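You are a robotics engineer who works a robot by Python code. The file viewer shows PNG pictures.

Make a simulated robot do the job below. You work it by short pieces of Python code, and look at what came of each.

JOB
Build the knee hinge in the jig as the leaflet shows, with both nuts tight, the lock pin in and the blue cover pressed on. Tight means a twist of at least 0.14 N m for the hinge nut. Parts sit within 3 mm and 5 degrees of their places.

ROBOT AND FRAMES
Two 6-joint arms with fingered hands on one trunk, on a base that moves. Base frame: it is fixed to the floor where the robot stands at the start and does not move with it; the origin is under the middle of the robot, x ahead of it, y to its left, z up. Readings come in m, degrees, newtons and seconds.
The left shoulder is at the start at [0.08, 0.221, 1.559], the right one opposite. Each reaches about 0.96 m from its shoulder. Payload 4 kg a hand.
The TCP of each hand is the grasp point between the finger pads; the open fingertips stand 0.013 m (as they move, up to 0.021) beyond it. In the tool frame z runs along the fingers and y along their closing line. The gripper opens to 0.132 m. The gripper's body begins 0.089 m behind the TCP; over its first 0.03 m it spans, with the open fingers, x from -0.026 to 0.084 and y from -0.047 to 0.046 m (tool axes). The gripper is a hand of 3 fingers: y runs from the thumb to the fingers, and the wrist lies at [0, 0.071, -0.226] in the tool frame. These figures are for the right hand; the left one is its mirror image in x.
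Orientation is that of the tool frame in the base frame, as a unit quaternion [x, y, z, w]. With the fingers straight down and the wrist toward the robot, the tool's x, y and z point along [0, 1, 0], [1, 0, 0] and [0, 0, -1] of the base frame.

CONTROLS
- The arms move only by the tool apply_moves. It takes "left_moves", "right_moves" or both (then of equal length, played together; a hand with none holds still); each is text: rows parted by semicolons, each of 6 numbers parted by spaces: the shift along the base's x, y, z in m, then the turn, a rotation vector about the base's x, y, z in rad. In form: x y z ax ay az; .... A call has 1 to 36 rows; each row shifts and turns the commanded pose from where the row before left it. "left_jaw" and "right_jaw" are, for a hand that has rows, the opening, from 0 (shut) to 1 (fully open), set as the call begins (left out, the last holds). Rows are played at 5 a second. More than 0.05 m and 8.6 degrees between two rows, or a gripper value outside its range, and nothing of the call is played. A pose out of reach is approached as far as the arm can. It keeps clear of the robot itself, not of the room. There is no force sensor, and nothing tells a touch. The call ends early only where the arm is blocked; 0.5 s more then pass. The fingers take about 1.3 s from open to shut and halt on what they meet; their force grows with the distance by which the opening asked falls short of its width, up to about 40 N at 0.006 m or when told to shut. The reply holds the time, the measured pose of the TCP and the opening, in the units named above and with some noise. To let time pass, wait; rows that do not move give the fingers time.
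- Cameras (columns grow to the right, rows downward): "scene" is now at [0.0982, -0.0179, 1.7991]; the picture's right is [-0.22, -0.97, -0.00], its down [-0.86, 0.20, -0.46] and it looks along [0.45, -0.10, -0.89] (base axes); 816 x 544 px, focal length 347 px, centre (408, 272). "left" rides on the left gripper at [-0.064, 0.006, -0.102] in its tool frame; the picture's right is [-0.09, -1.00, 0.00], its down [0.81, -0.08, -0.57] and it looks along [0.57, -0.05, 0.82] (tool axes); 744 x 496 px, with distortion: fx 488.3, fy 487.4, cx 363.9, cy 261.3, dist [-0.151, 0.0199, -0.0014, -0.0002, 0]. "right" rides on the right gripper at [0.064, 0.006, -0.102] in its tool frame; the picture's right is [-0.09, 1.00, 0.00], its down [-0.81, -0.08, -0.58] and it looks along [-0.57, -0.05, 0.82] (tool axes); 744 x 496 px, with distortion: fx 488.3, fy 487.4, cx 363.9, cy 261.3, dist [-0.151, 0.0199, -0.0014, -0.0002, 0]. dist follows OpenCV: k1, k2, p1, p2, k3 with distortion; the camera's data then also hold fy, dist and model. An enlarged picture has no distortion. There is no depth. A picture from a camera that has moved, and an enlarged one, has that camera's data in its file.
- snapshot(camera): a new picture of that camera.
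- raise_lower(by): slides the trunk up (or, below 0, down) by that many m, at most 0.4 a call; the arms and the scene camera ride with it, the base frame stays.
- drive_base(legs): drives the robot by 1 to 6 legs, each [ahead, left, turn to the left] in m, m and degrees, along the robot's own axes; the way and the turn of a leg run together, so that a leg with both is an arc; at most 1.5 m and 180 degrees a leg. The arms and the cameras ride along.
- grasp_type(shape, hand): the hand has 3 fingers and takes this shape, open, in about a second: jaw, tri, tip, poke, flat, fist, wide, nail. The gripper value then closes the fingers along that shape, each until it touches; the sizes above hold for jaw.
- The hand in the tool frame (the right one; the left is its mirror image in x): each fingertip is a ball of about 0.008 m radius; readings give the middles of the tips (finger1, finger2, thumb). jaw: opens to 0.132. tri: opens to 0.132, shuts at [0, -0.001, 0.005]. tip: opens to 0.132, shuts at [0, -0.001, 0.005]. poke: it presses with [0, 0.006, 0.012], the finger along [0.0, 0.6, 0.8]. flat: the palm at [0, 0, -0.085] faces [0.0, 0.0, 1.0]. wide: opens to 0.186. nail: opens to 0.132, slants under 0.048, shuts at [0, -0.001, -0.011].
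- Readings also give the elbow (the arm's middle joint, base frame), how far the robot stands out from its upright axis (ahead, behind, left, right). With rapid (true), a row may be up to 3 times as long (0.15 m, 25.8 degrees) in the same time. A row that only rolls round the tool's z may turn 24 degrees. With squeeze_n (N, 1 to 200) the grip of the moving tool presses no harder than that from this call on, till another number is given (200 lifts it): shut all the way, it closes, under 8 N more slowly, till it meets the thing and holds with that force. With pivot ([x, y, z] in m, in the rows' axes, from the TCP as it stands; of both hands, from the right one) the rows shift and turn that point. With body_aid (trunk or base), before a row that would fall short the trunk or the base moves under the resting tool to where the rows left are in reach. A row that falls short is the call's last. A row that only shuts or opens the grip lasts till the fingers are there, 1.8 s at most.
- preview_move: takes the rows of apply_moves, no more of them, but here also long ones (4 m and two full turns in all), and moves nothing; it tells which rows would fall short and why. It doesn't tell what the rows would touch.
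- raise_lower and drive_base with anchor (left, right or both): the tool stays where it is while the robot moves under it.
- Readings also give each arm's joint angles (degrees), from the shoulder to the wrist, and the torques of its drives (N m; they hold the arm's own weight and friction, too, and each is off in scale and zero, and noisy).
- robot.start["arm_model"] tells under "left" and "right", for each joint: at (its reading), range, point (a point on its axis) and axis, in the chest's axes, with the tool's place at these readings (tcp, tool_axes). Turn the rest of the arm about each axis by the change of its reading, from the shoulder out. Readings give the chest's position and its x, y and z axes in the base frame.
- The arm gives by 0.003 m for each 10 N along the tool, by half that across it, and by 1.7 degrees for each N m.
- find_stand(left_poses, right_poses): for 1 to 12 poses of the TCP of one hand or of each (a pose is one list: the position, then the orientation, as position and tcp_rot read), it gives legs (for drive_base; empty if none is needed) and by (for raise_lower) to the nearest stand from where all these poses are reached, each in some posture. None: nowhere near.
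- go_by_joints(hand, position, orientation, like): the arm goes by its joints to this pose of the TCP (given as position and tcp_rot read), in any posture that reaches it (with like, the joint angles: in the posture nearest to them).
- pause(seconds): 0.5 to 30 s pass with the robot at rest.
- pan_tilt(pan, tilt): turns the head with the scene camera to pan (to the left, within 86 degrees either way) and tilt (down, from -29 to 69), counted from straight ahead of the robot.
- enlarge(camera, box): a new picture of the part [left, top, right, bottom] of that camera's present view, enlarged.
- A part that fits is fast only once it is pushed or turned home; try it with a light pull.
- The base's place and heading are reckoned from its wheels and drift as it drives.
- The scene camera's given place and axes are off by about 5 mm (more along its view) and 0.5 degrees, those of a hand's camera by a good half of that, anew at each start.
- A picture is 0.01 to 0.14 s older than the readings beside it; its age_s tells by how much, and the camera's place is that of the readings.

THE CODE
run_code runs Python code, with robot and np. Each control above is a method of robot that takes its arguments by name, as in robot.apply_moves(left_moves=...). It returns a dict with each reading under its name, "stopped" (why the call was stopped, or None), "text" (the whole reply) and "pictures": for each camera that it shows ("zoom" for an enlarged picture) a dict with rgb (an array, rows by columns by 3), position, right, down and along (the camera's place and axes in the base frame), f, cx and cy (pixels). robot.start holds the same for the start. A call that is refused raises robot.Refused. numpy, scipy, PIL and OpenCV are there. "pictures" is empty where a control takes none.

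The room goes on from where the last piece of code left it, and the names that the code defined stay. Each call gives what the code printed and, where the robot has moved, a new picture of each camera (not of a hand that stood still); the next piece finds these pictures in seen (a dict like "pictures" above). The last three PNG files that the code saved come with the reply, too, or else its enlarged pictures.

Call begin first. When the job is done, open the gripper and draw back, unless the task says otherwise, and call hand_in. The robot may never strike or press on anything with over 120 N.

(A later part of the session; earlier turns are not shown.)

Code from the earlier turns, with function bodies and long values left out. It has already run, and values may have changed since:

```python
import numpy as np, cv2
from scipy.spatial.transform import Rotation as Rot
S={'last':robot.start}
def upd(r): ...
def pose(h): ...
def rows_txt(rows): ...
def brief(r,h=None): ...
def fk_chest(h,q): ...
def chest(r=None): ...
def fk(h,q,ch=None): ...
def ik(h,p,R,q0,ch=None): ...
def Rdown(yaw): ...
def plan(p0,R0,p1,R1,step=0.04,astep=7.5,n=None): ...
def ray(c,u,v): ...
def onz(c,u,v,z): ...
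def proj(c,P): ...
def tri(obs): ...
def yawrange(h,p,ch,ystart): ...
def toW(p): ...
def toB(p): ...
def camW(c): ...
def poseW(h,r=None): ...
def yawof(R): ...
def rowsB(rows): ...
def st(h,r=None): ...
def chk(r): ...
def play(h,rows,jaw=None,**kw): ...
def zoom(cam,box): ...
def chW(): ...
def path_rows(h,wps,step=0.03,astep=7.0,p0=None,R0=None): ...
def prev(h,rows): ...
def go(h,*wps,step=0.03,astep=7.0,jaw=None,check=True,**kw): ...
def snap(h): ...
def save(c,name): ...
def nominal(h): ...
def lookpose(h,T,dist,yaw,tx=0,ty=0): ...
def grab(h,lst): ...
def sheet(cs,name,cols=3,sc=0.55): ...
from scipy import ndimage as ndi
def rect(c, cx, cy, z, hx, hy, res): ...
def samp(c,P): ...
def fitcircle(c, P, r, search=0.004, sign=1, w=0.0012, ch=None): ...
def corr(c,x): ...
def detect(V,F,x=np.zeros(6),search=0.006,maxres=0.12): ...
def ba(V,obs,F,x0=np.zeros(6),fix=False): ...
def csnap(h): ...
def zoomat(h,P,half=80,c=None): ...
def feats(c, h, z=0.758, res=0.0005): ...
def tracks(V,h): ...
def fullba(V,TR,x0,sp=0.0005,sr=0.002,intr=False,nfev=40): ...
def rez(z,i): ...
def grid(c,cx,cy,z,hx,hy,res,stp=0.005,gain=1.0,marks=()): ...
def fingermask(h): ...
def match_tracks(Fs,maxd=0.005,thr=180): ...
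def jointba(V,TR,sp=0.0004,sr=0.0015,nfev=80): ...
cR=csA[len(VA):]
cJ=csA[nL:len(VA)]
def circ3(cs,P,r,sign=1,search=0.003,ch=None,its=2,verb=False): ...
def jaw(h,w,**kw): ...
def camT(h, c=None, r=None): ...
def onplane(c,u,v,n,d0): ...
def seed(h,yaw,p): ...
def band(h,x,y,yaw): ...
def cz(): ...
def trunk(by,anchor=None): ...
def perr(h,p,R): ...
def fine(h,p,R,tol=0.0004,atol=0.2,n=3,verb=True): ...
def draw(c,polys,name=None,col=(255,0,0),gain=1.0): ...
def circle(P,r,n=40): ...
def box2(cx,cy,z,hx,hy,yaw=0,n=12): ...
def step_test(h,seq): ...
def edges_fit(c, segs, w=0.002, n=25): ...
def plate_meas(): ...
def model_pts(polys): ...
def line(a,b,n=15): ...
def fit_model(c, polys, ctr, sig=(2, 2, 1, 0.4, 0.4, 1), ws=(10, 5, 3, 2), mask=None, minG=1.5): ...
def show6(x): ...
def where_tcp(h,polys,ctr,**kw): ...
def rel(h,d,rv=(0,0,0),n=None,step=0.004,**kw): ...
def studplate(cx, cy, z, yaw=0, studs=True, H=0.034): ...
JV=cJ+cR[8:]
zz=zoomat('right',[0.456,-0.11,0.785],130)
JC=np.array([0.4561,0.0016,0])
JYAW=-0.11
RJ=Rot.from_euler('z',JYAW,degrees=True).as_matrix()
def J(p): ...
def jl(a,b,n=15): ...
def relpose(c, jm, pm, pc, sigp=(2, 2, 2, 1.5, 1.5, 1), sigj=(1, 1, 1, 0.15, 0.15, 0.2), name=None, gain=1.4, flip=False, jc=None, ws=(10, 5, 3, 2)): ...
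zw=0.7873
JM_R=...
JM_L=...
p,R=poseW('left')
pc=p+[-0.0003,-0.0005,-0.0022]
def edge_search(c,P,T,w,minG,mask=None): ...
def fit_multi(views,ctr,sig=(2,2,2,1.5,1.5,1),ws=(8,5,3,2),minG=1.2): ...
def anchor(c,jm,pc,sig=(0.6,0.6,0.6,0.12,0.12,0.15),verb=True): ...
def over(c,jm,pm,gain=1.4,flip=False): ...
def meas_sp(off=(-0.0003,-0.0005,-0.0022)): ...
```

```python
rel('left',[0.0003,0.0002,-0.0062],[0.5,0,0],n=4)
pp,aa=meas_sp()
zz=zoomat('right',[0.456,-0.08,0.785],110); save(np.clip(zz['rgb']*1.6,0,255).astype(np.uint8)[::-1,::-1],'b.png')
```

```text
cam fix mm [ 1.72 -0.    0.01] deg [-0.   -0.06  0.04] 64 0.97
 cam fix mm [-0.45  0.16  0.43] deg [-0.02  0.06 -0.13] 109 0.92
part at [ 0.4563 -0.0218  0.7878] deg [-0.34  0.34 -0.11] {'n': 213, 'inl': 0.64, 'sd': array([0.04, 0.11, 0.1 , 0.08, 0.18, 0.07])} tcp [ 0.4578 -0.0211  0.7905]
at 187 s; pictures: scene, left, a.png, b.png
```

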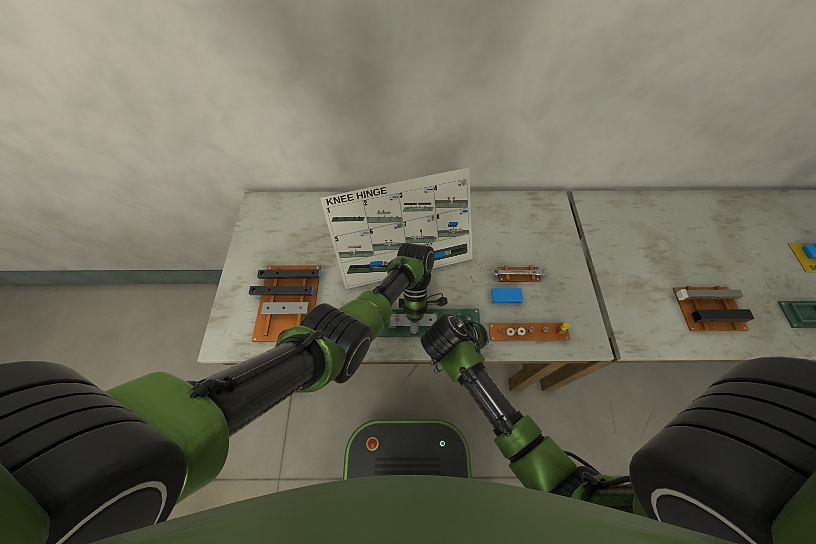

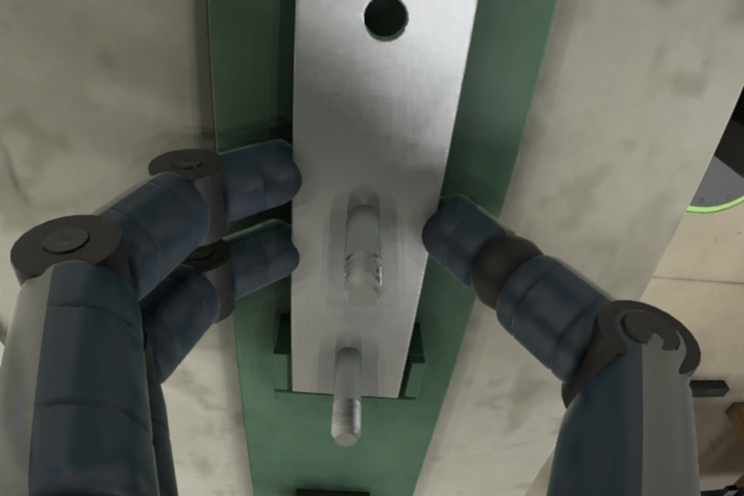

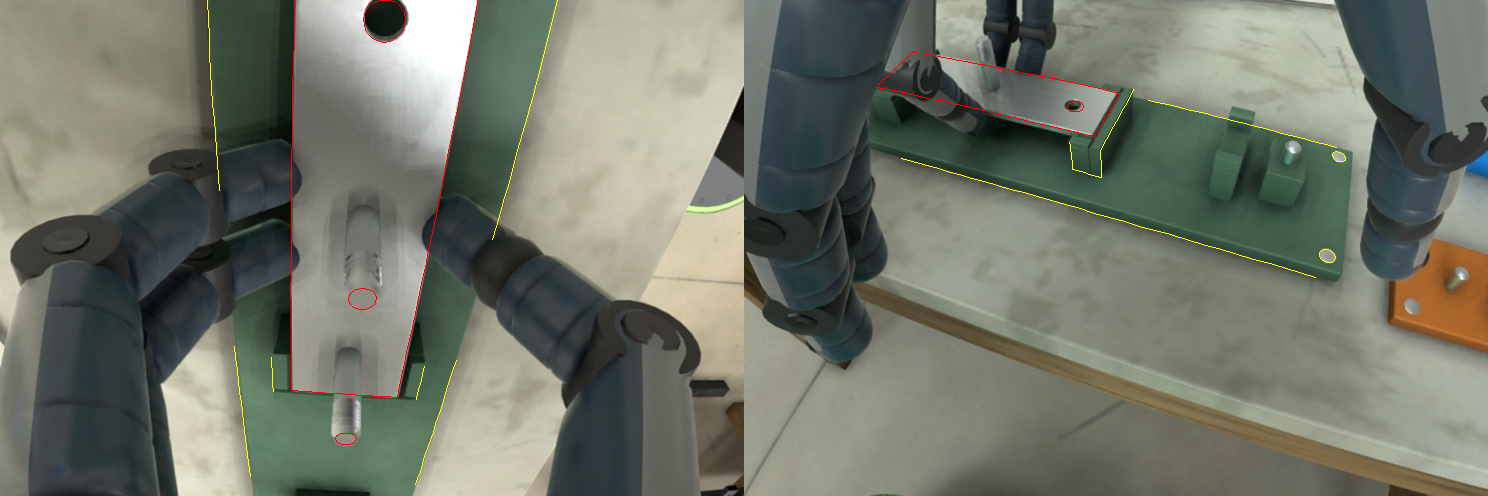

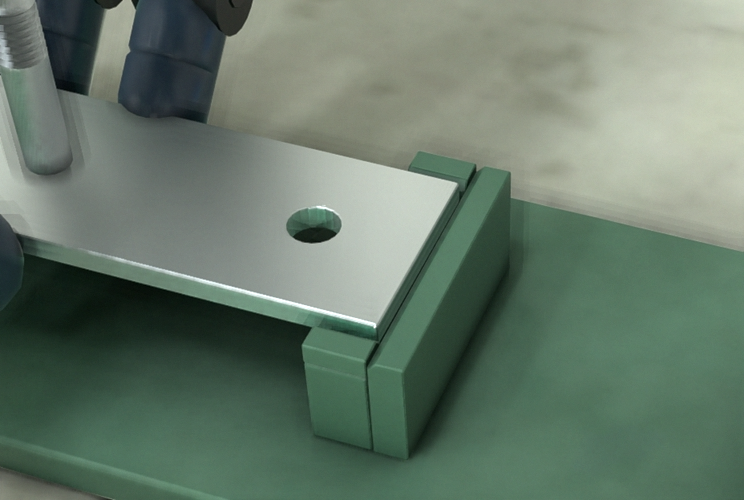

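```python
rel('left',[0,0,-0.0008],n=2)
r=jaw('left',0.040); r=jaw('left',0.052); print(r['left_width'])
rel('left',[0,0,0.02],step=0.005)
upd(robot.pause(seconds=0.5)); pc=J([0,-0.0225,0.788]); pm=studplate(*pc,yaw=JYAW,H=0.0305)
cl=anchor(csnap('left'),JM_L,pc); cr=anchor(csnap('right'),JM_R,pc)
x,tf,info=fit_multi([(cl,pm),(cr,pm[:2])],pc); print(show6(x),info)
save(np.hstack([over(cl,JM_L,tf(pm)),over(cr,JM_R,tf(pm[:2]),flip=True)]),'a.png')
zz=zoomat('right',[0.456,-0.08,0.785],110); save(np.clip(zz['rgb']*1.6,0,255).astype(np.uint8)[::-1,::-1],'b.png')
```

```text
0.0522
 cam fix mm [ 0.32 -0.   -0.34] deg [-0.   -0.04  0.03] 60 0.97
 cam fix mm [-0.44  0.21  0.45] deg [-0.02  0.06 -0.12] 109 0.92
mm [ 0.23  0.03 -0.65] deg [-0.91 -0.02 -0.04] {'n': 207, 'inl': 0.74, 'sd': array([0.05, 0.12, 0.12, 0.09, 0.22, 0.08])}
at 192 s; pictures: scene, left, a.png, b.png
```

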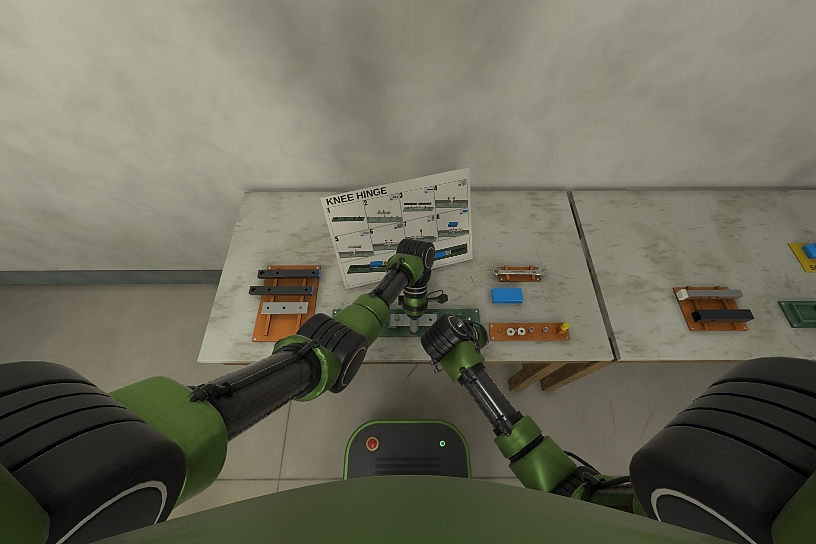

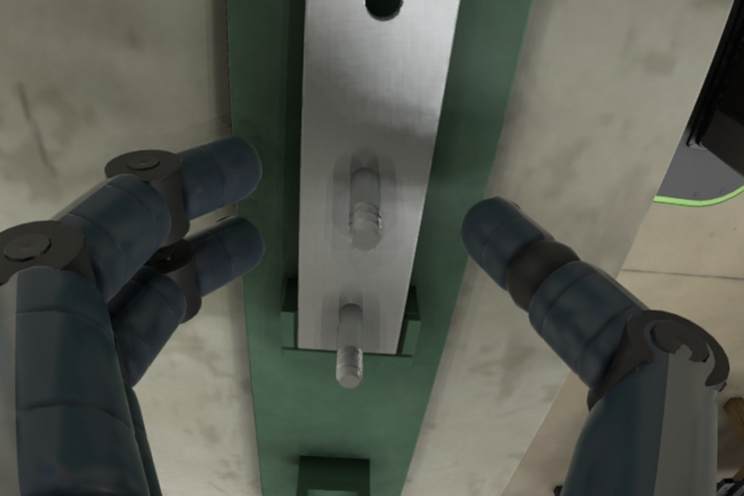

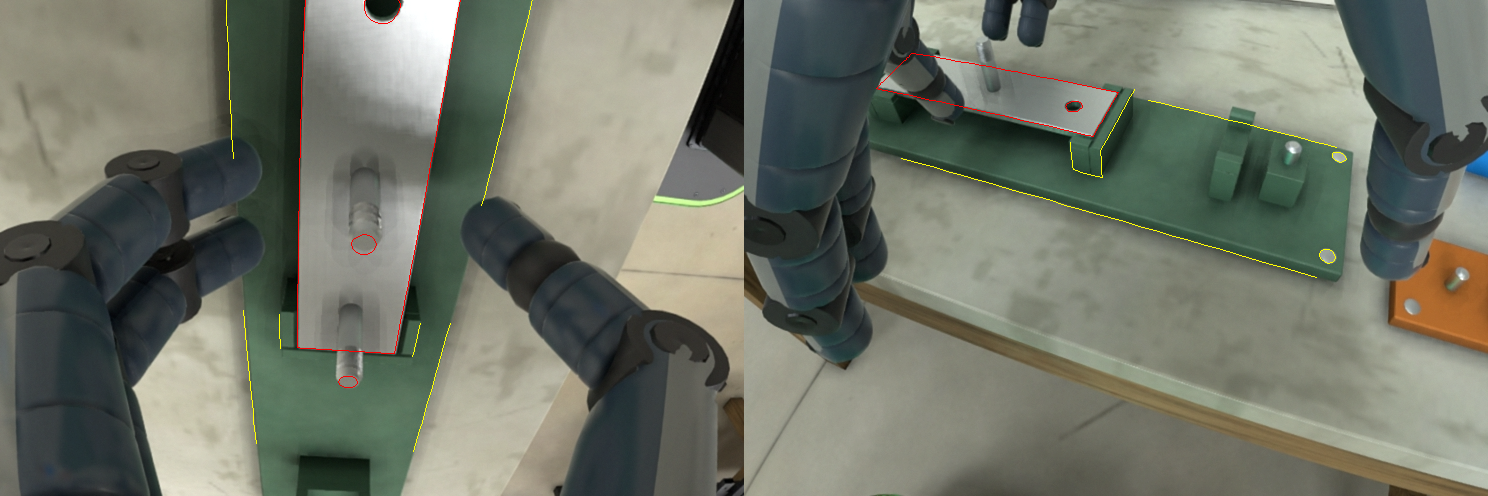

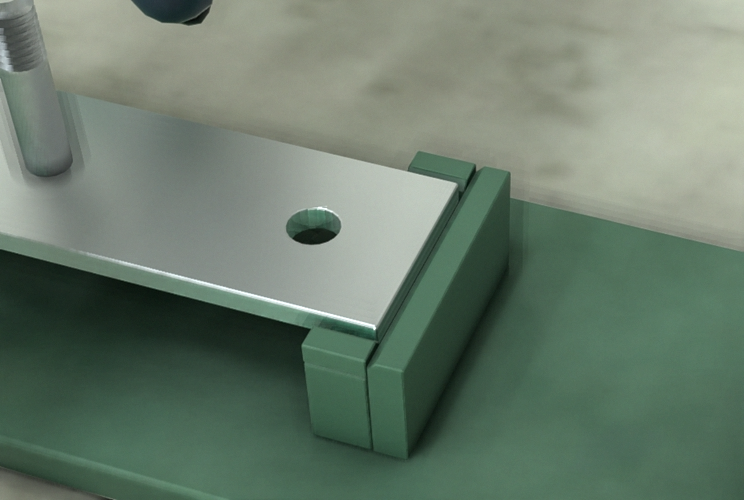

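```python
trunk(0.05); st('left')
go('left',([0.456,-0.02,0.86],45),([0.456,0.0,0.88],90),([0.45,0.33,0.9],120)); st('left')
go('right',([0.335,-0.02,0.82],90)); st('right')
upd(robot.pause(seconds=0.5))
z1=zoomat('right',[0.44,-0.08,0.785],70); z2=zoomat('right',[0.44,0.04,0.785],70)
def up(c,g=1.6): return np.clip(np.asarray(c['rgb'])*g,0,255).astype(np.uint8)[::-1,::-1]
save(np.hstack([up(z2),up(z1)]),'b.png')
```

```text
left p [ 0.4576 -0.0216  0.8591] yaw -0.1 z [-0.003  0.014 -1.   ] w 0.0523 q [-28.5, 25.3, 0.0, 46.2, 18.1, -107.3, 28.6] t 193.0
left p [0.4499 0.3319 0.8998] yaw 119.7 z [-0.005 -0.003 -1.   ] w 0.0521 q [27.8, -0.5, 0.0, 88.3, 40.0, -87.1, 90.4] t 199.3
right p [ 0.3363 -0.0202  0.8218] yaw 90.1 z [ 0.003 -0.006 -1.   ] w 0.1318 q [-47.1, 2.4, 0.0, 71.4, -27.1, -103.7, -42.4] t 201.3
at 202 s; pictures: scene, right, left, b.png
```

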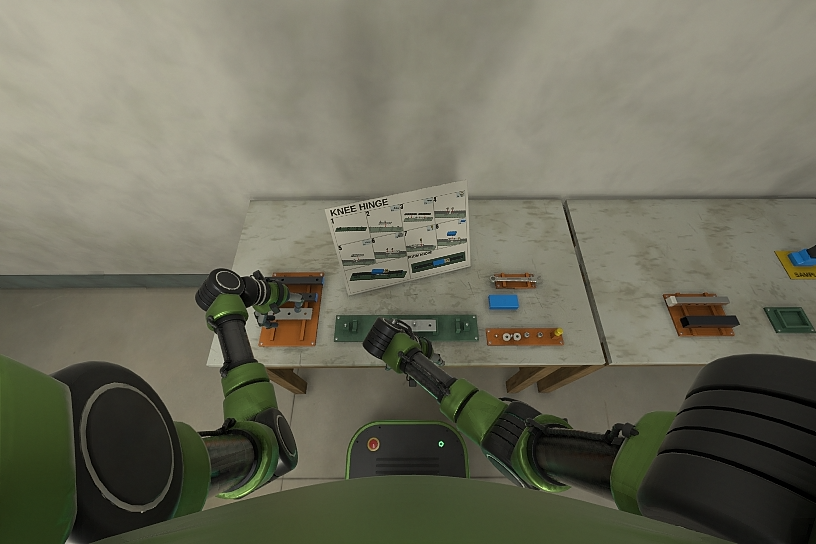

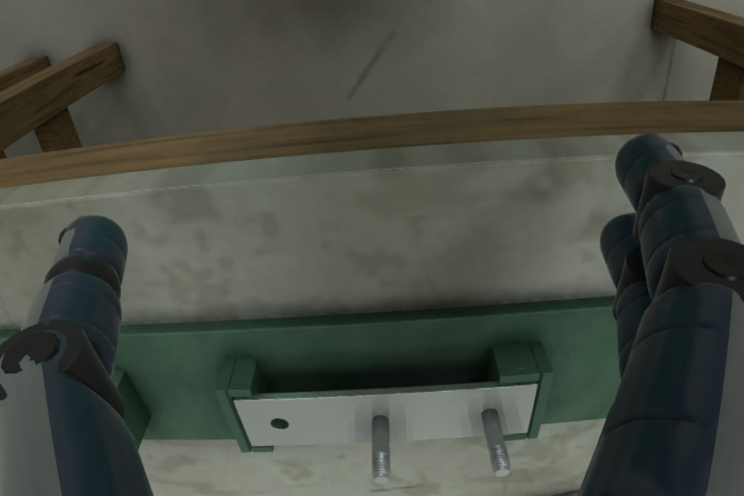

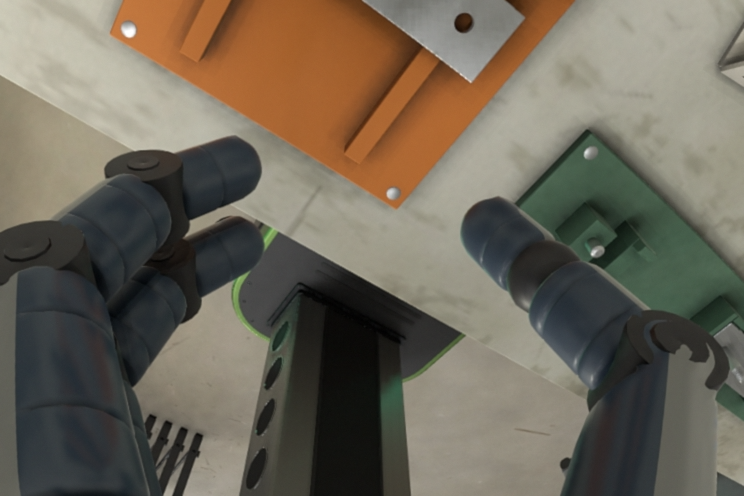

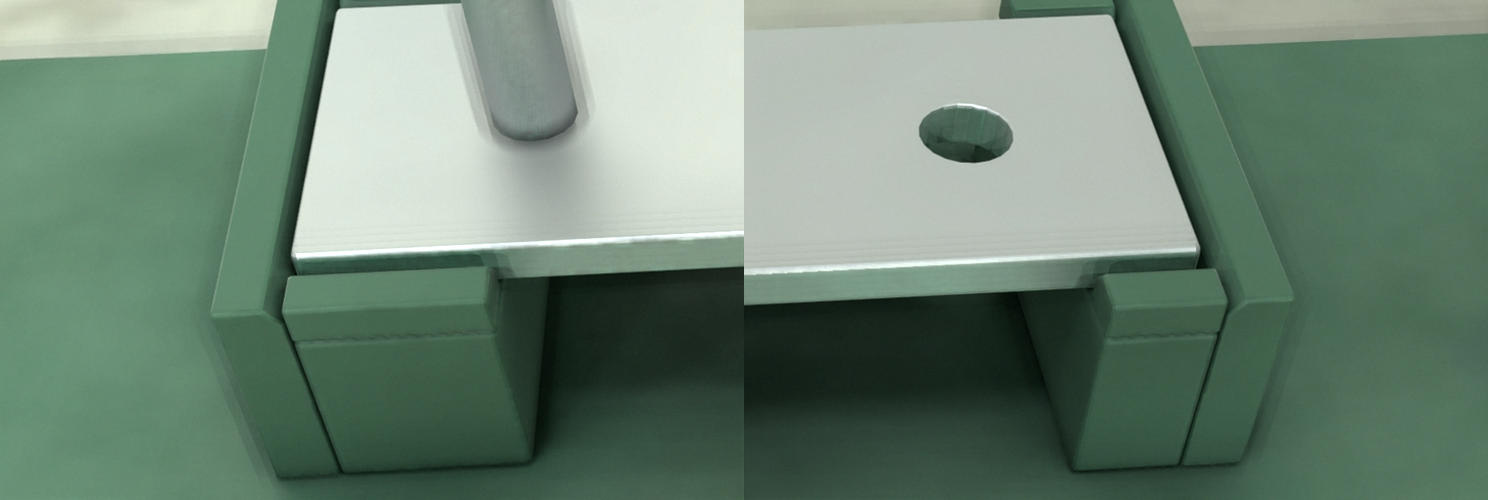

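```python
def barmodel(c,yaw,sides=True):
    # c: top face at the centre of mass; at yaw 0 the big hole lies toward +Y
    Rz=Rot.from_euler('z',yaw,degrees=True).as_matrix()
    pl=[box2(0,0.002,0,0.012,0.095,n=30),circle([0,0.084,0],0.0065,24),circle([0,0.037,0],0.0042,16),circle([0,-0.074,0],0.0042,16)]
    return [p@Rz.T+np.array(c) for p in pl]
go('right',([0.33,-0.06,0.86],100),([0.32,-0.27,0.97],110))
trunk(-0.045); print(cz())
jaw('left',0.034)
go('left',([0.52,0.3617,0.86],180),([0.6106,0.3617,0.84],180.2)); 
B2=barmodel([0.6102,0.3617,0.7945],0.22); B1=barmodel([0.5525,0.3764,0.7946],-0.8)
pt,Rt,c,pl=where_tcp('left',B2+B1,np.array([0.6102,0.3617,0.7945]),sig=(1,1,1,0.15,0.15,0.2)); draw(c,pl,'a.png',gain=1.5);
```

```text
1.5087
read [0.6107 0.3616 0.8386] seen [0.6118 0.3611 0.8403] yaw -179.73 z [-0.    -0.007 -1.   ] {'n': 157, 'inl': 0.71, 'sd': array([0.06, 0.16, 0.23, 0.12, 0.13, 0.07])}
at 211 s; pictures: scene, right, left, a.png
```

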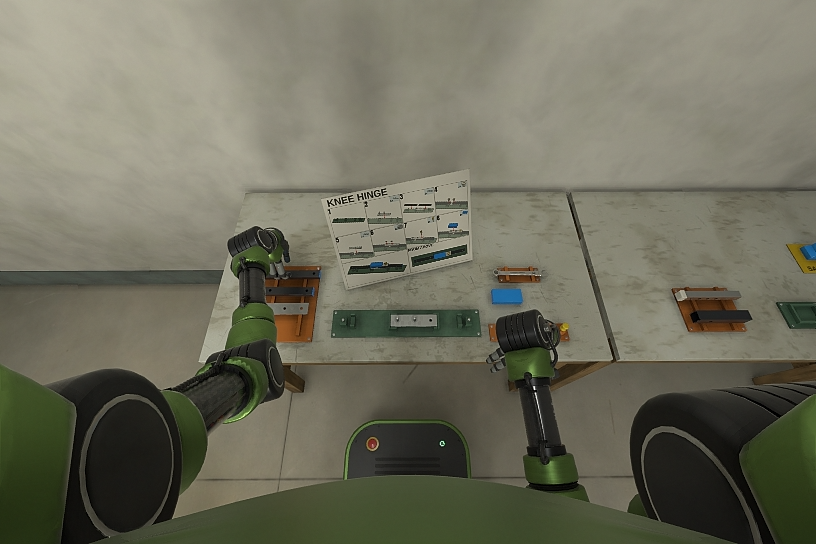

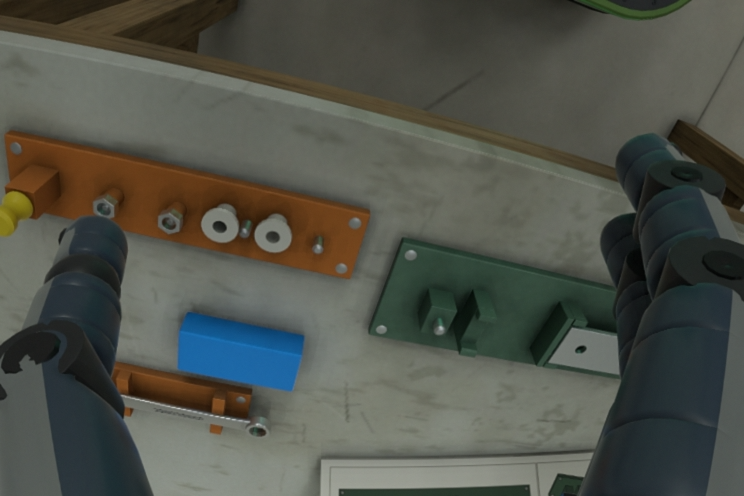

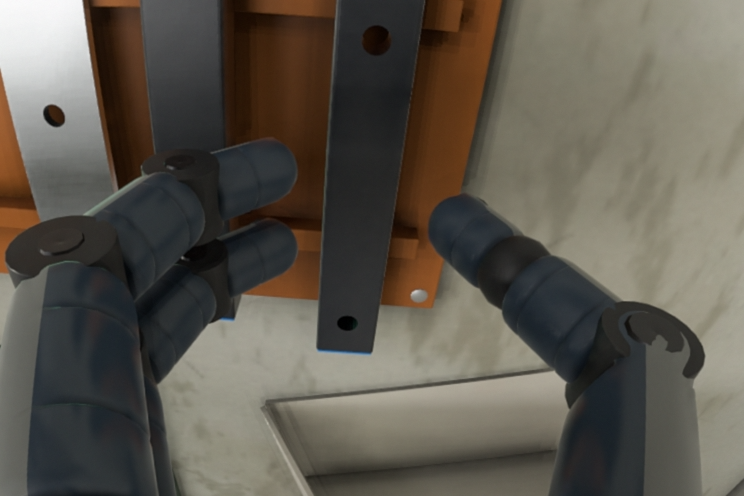

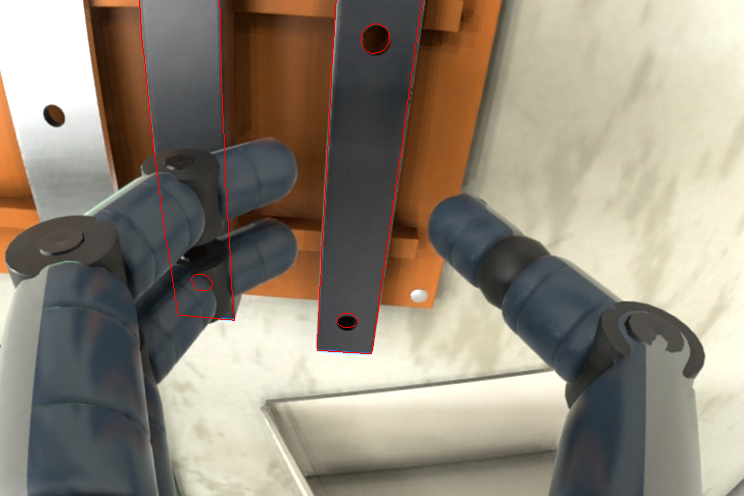

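```python
def goto_seen(h,pt,Rt,p,R,**kw):
    if np.isscalar(R): R=Rdown(R)
    return rel(h,np.array(p)-pt,np.degrees(Rot.from_matrix(R@Rt.T).as_rotvec()),**kw)
cB=np.array([0.6102,0.3617,0.7945]); SG=(1,1,1,0.15,0.15,0.2)
goto_seen('left',pt,Rt,[0.6099,0.3617,0.812],180.22)
pt,Rt,c,pl=where_tcp('left',B2,cB,sig=SG)
goto_seen('left',pt,Rt,[0.6099,0.3617,0.7925],180.22)
pt,Rt,c,pl=where_tcp('left',B2,cB,sig=SG)
if np.linalg.norm(pt-[0.6099,0.3617,0.7925])<0.002:
    r=jaw('left',0,squeeze_n=8); print(r['left_width'],r['left_fingertips'])
    r=jaw('left',0,squeeze_n=30); print(r['left_width'],r['left_fingertips'])
    pt,Rt,c,pl=where_tcp('left',B2,cB,sig=(1,1,1,0.5,2,0.5)); draw(c,pl,'a.png',gain=1.5)
```

```text
read [0.609  0.3628 0.8109] seen [0.6102 0.3633 0.8125] yaw -179.70 z [-0.003  0.004 -1.   ] {'n': 103, 'inl': 0.65, 'sd': array([0.06, 0.16, 0.3 , 0.13, 0.15, 0.07])}
read [0.6079 0.363  0.7917] seen [0.6085 0.3636 0.7927] yaw -179.68 z [-0.003  0.003 -1.   ] {'n': 103, 'inl': 0.68, 'sd': array([0.05, 0.15, 0.27, 0.12, 0.15, 0.06])}
at 215 s; pictures: scene, left
```

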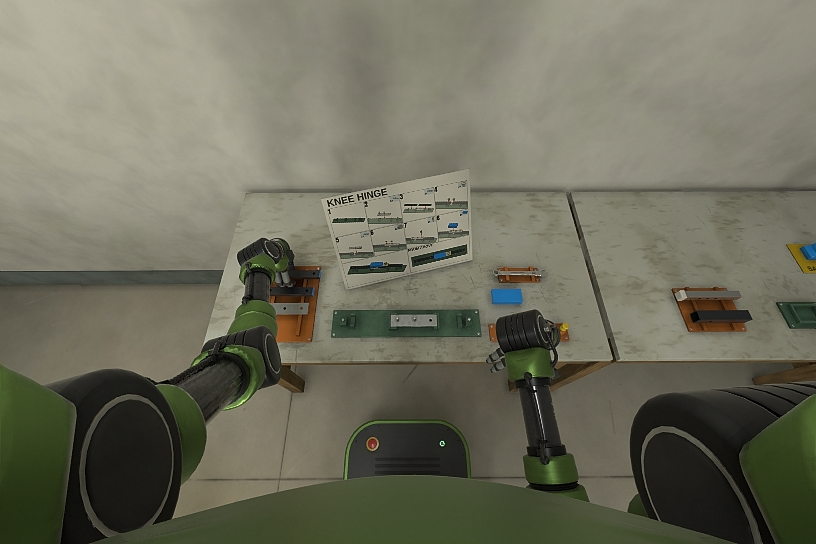

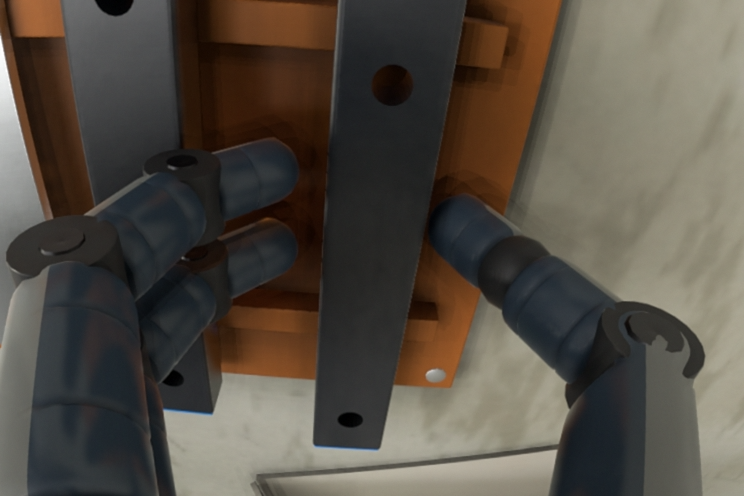

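```python
tgt=np.array([0.6103,0.3617,0.7925])
for i in range(3):
    goto_seen('left',pt,Rt,tgt,180.22)
    pt,Rt,c,pl=where_tcp('left',B2,cB,sig=SG)
    if np.linalg.norm(pt-tgt)<0.001: break
r=jaw('left',0,squeeze_n=8); print(r['left_width'],r['left_fingertips'])
r=jaw('left',0,squeeze_n=30); print(r['left_width'],r['left_fingertips'])
pt,Rt,c,pl=where_tcp('left',B2,cB,sig=(1,1,1,0.5,2,0.5)); draw(c,pl,'a.png',gain=1.5);
```

```text
read [0.6103 0.3574 0.7911] seen [0.61   0.3579 0.7919] yaw -179.81 z [-0.003  0.003 -1.   ] {'n': 103, 'inl': 0.57, 'sd': array([0.06, 0.14, 0.27, 0.13, 0.15, 0.07])}
read [0.6106 0.3634 0.7917] seen [0.6103 0.364  0.793 ] yaw -179.70 z [ 0.006 -0.006 -1.   ] {'n': 104, 'inl': 0.59, 'sd': array([0.06, 0.16, 0.27, 0.13, 0.15, 0.07])}
read [0.6114 0.3594 0.7907] seen [0.6114 0.3595 0.7922] yaw -179.80 z [-0.004  0.003 -1.   ] {'n': 103, 'inl': 0.58, 'sd': array([0.06, 0.14, 0.28, 0.13, 0.15, 0.07])}
0.0227 [[-0.0123, 0.0185, 0.005], [0.0109, 0.0185, 0.0048], [-0.0009, -0.0192, 0.0034]]
0.0222 [[-0.0123, 0.0185, 0.005], [0.012, 0.018, 0.0044], [-0.0003, -0.0173, 0.003]]
read [0.611  0.3599 0.7902] seen [0.613  0.3589 0.7888] yaw 179.85 z [-0.041 -0.014 -0.999] {'n': 103, 'inl': 0.65, 'sd': array([0.06, 0.18, 0.44, 0.22, 0.7 , 0.07])}
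at 221 s; pictures: scene, left, a.png
```

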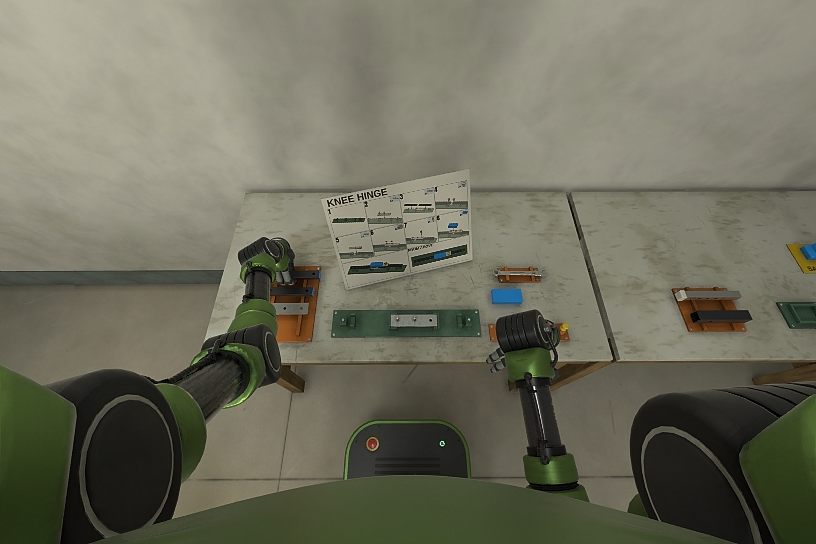

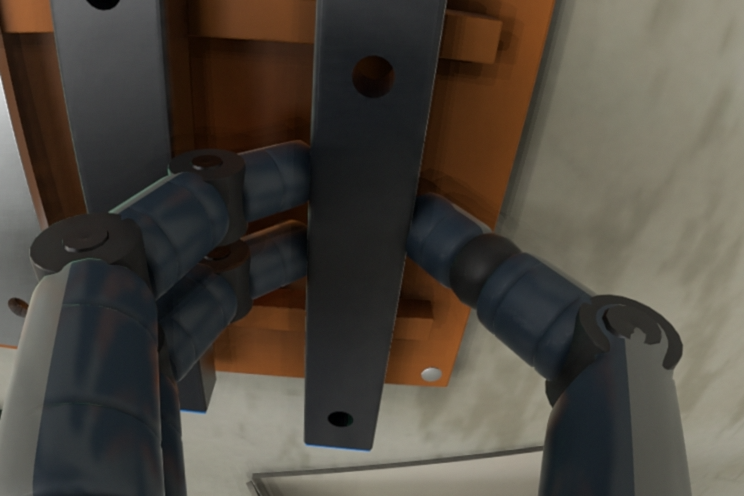

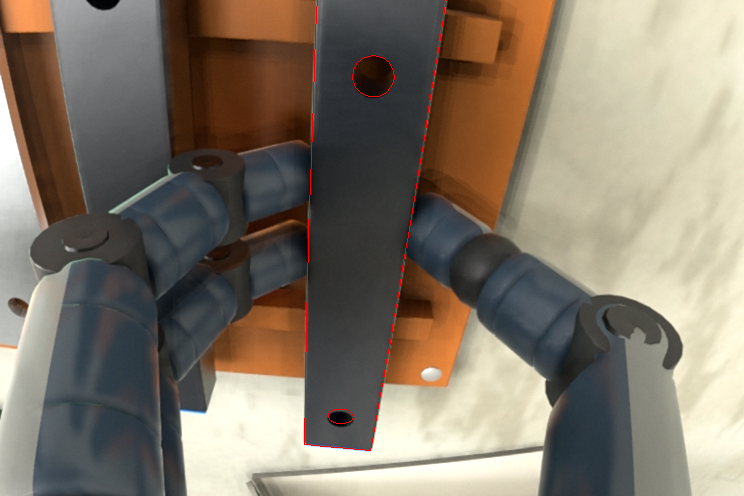

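```python
rel('left',[0,0,0.012],step=0.003); rel('left',[0,0,0.048],step=0.008)
c1=csnap('left')
go('left',([0.435,0.36,0.85],180),step=0.02)
trunk(1.575-cz(),'left'); print(cz())
go('left',([0.435,0.36,0.85],90),([0.435,0.36,0.85],0),astep=5); st('left'); print(S['last']['left_fingertips'])
p,R=poseW('left'); c=csnap('left'); pc=p+[0,0,0.003]; pm=barmodel(pc,180)
x,tf,info=fit_multi([(c,pm)],pc,sig=(2,3,2,1.5,4,1),ws=(12,8,5,3,2)); print(show6(x),info); draw(c,tf(pm),'a.png',gain=1.5);
```

```text
1.5733
left p [0.4337 0.3614 0.8482] yaw -0.2 z [-0.002 -0.003 -1.   ] w 0.0226 q [18.6, 15.1, 0.0, 56.0, -12.4, -109.3, -18.7] t 236.3
[[-0.0125, 0.0181, 0.0031], [0.0118, 0.0173, 0.0039], [-0.0003, -0.0176, 0.0037]]
mm [ 0.47 -3.25  4.5 ] deg [-1.39 -0.78  0.22] {'n': 103, 'inl': 0.82, 'sd': array([0.05, 0.18, 0.39, 0.19, 0.73, 0.07])}
at 236 s; pictures: scene, right, left, a.png
```

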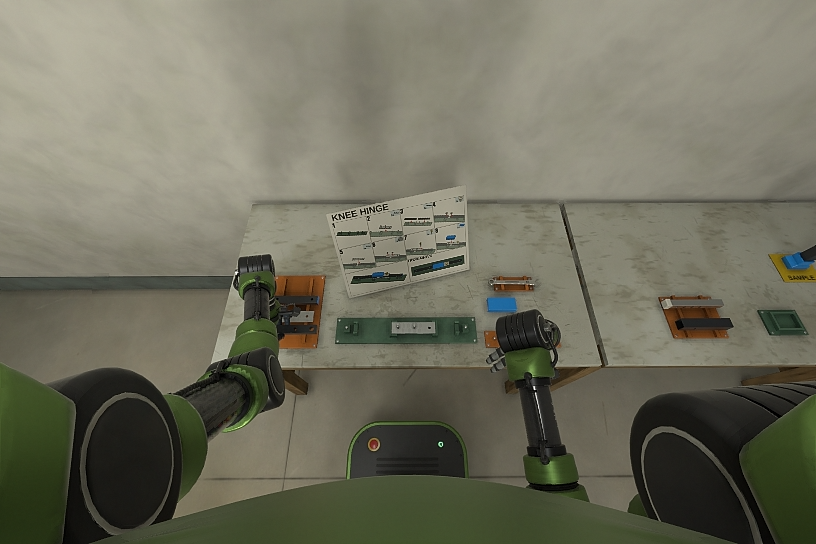

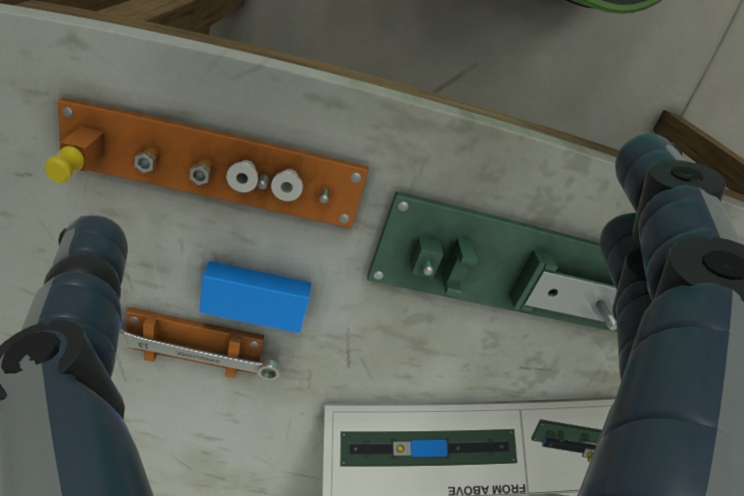

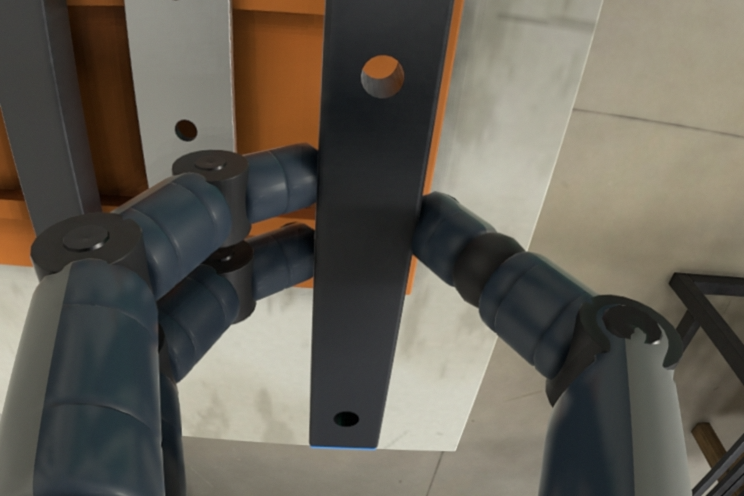

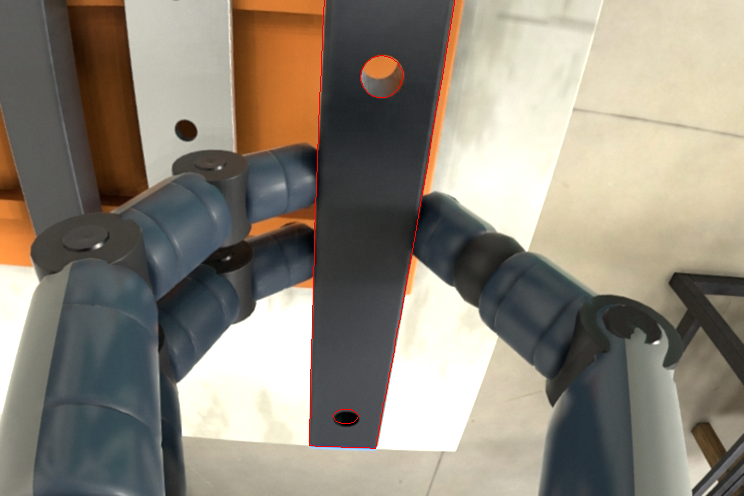

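```python
def barmodel(c,yaw,bottom=True):
    Rz=Rot.from_euler('z',yaw,degrees=True).as_matrix()
    pl=[line([0.0124,-0.092,-0.0006],[0.0124,0.096,-0.0006],30),line([-0.0124,-0.092,-0.0006],[-0.0124,0.096,-0.0006],30),circle([0,0.084,0],0.0065,30),circle([0,0.037,0],0.0042,30),circle([0,-0.074,0],0.0042,24)]
    return [p@Rz.T+np.array(c) for p in pl]
go('left',([0.445,0.24,0.85],0),([0.4562,0.1125,0.85],-0.2),step=0.02); st('left')
p,R=lookpose('right',[0.456,0.1,0.80],0.25,129,0,-12); print(p)
go('right',([0.31,-0.1,0.92],120),(p,R)); st('right')
```

```text
left p [0.4556 0.1116 0.8518] yaw -0.0 z [ 0.002  0.003 -1.   ] w 0.0225 q [-13.6, 16.9, 0.0, 53.9, 9.2, -109.6, 13.8] t 239.6
[0.375  0.0434 0.884 ]
right p [0.3751 0.0449 0.886 ] yaw 128.7 z [ 0.164  0.125 -0.978] w 0.1318 q [-54.3, -1.3, 0.0, 82.1, -42.0, -84.1, -64.6] t 242.7
at 243 s; pictures: scene, right, left
```

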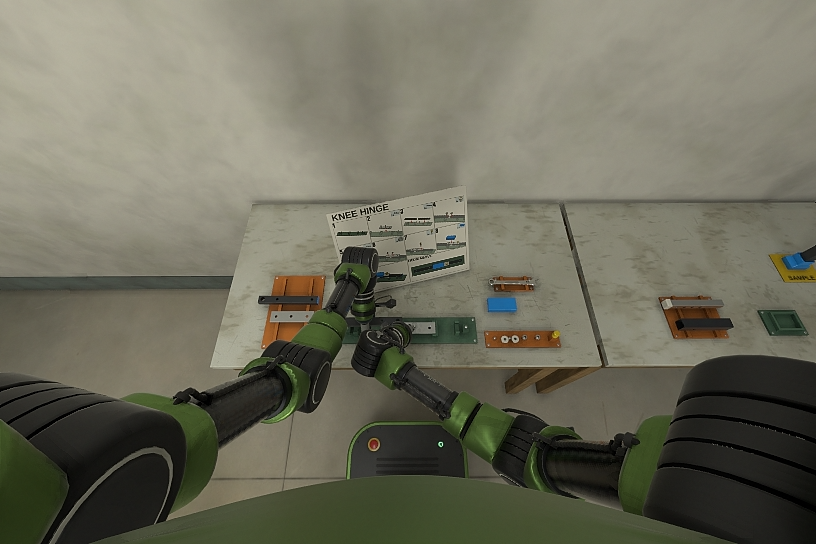

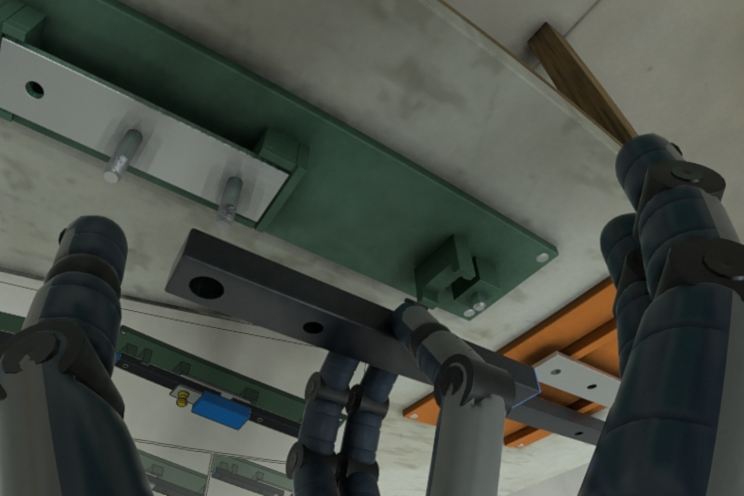

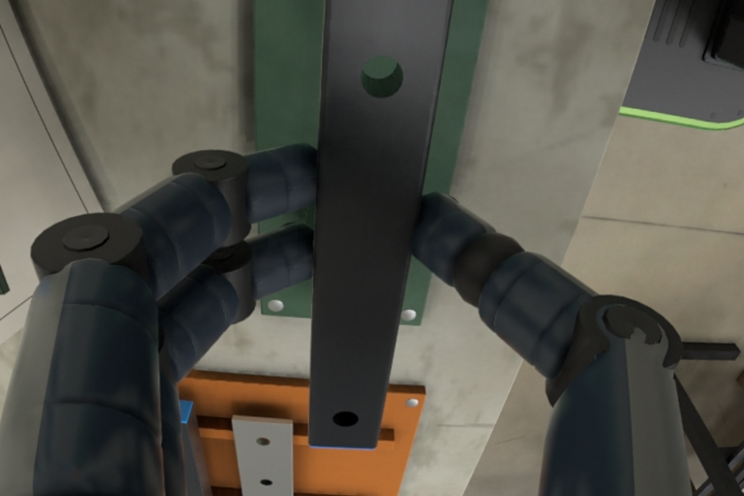

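```python
RIV=[J(circle([sx*0.034,sy*0.2118,0.7684],0.0038,20)) for sy in (1,-1) for sx in (1,-1)]
SPJ=studplate(*J([0,-0.0225,0.788]),yaw=JYAW,H=0.0305)
JL2=[jl([0.0415,0.06,0.768],[0.0415,0.1,0.768]),jl([-0.0415,0.06,0.768],[-0.0415,0.11,0.768]),jl([-0.0415,0.17,0.768],[-0.0415,0.215,0.768]),RIV[0],RIV[1]]
JR2=[SPJ[0],SPJ[1],SPJ[3],jl([-0.0415,-0.04,0.76],[-0.0415,0.21,0.76],30),RIV[0],RIV[1]]
def barside(c,yaw,sx):
    Rz=Rot.from_euler('z',yaw,degrees=True).as_matrix()
    return [p@Rz.T+np.array(c) for p in [line([sx*0.0122,-0.09,-0.0157],[sx*0.0122,0.096,-0.0157],30),line([-sx*0.0122,-0.09,-0.0003],[-sx*0.0122,0.096,-0.0003],30)]]
def meas_bar(yaw,jl_,jr_,off,sx):
    upd(robot.pause(seconds=0.5)); p,R=poseW('left'); pc=p+off; pm=barmodel(pc,yaw); pr=pm[2:]+barside(pc,yaw,sx)
    cl=anchor(csnap('left'),jl_,pc); cr=anchor(csnap('right'),jr_,pc)
    x,tf,info=fit_multi([(cl,pm),(cr,pr)],pc,sig=(2,2,2,1.5,2,1),ws=(10,6,4,2))
    Rz=Rot.from_euler('z',yaw,degrees=True).as_matrix()
    hb=tf([np.array([[0,0.084,-0.016],[0,-0.074,-0.016]])@Rz.T+pc])[0]
    print('off',(pc+x[:3]-p).round(4),'deg',np.degrees(x[3:]).round(2),info,'tcp',p); print('bottom of big hole',hb[0],'of far hole',hb[1])
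    save(np.hstack([over(cl,jl_,tf(pm),1.7),over(cr,jr_,tf(pr),1.7,flip=True)]),'a.png'); return hb,np.degrees(x[3:])
hb,aa=meas_bar(180,JL2,JR2,np.array([0.0004,-0.002,0.004]),1)
print('stud',J([0,0.025,0]),'pin',J([0,0.183,0]))
```

```text
cam fix mm [ 0.11 -0.67 -0.16] deg [-0.07 -0.02 -0.01] 75 0.95
 cam fix mm [ 0.75  0.09 -1.42] deg [-0.08 -0.04  0.05] 170 0.98
off [-0.0015 -0.0031  0.0026] deg [ 0.55 -0.04  0.28] {'n': 227, 'inl': 0.89, 'sd': array([0.04, 0.07, 0.07, 0.06, 0.59, 0.05])} tcp [0.4561 0.1136 0.8528]
bottom of big hole [0.455  0.0266 0.8386] of far hole [0.4543 0.1846 0.8401]
stud [0.4561 0.0266 0.    ] pin [0.4565 0.1846 0.    ]
at 243 s; pictures: scene, a.png
```

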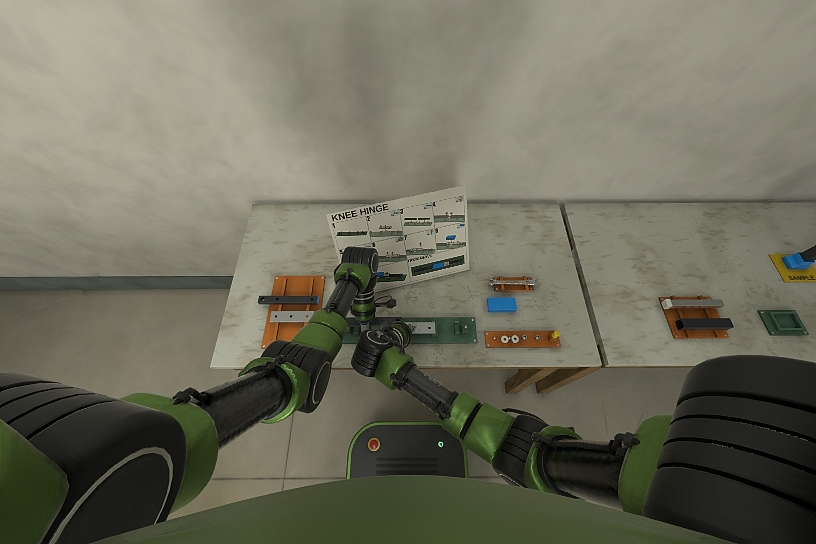

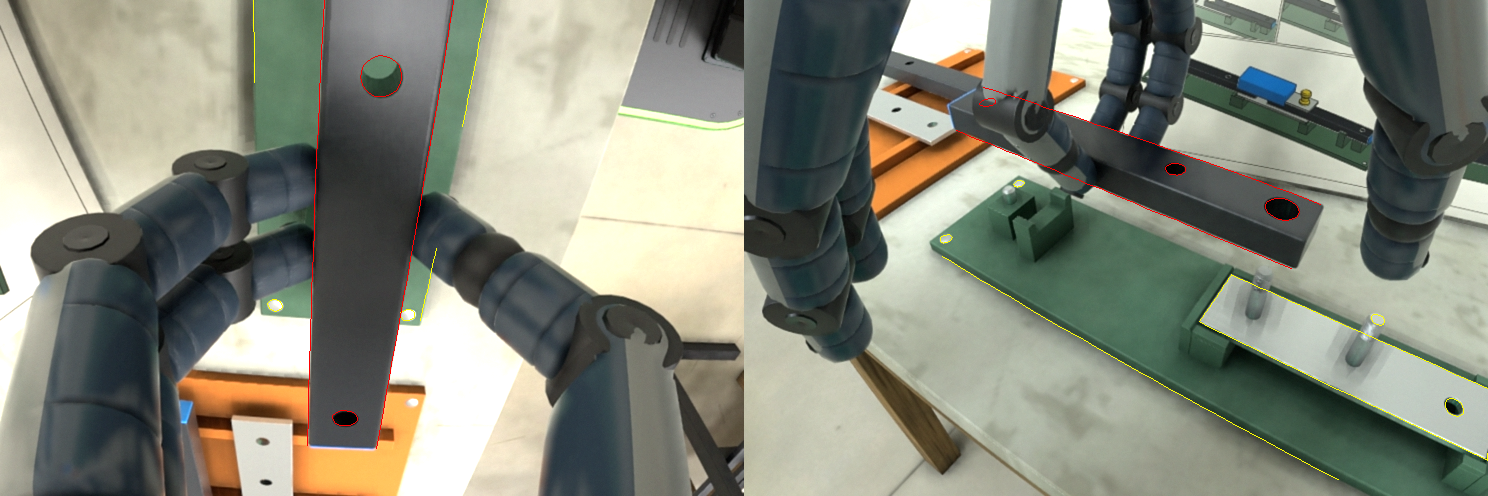

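```python
rel('left',[0.0016,0,-0.014],[-0.5,0,-0.35],step=0.002)
trunk(-0.025,'left'); print(cz())
hb,aa=meas_bar(180,JL2,JR2,np.array([-0.0008,-0.003,0.003]),1)
```

```text
1.5494
 cam fix mm [-0.05 -0.74 -0.35] deg [-0.11 -0.01  0.  ] 77 0.99
 cam fix mm [-1.24  1.24 -1.69] deg [ 0.08  0.02 -0.06] 156 0.92
off [ 0.0003 -0.0011  0.0037] deg [-0.6   0.84 -0.3 ] {'n': 218, 'inl': 0.9, 'sd': array([0.04, 0.06, 0.07, 0.06, 0.57, 0.05])} tcp [0.4572 0.1114 0.8373]
bottom of big hole [0.4568 0.0261 0.8259] of far hole [0.4576 0.1841 0.8242]
at 247 s; pictures: scene, right, left, a.png
```

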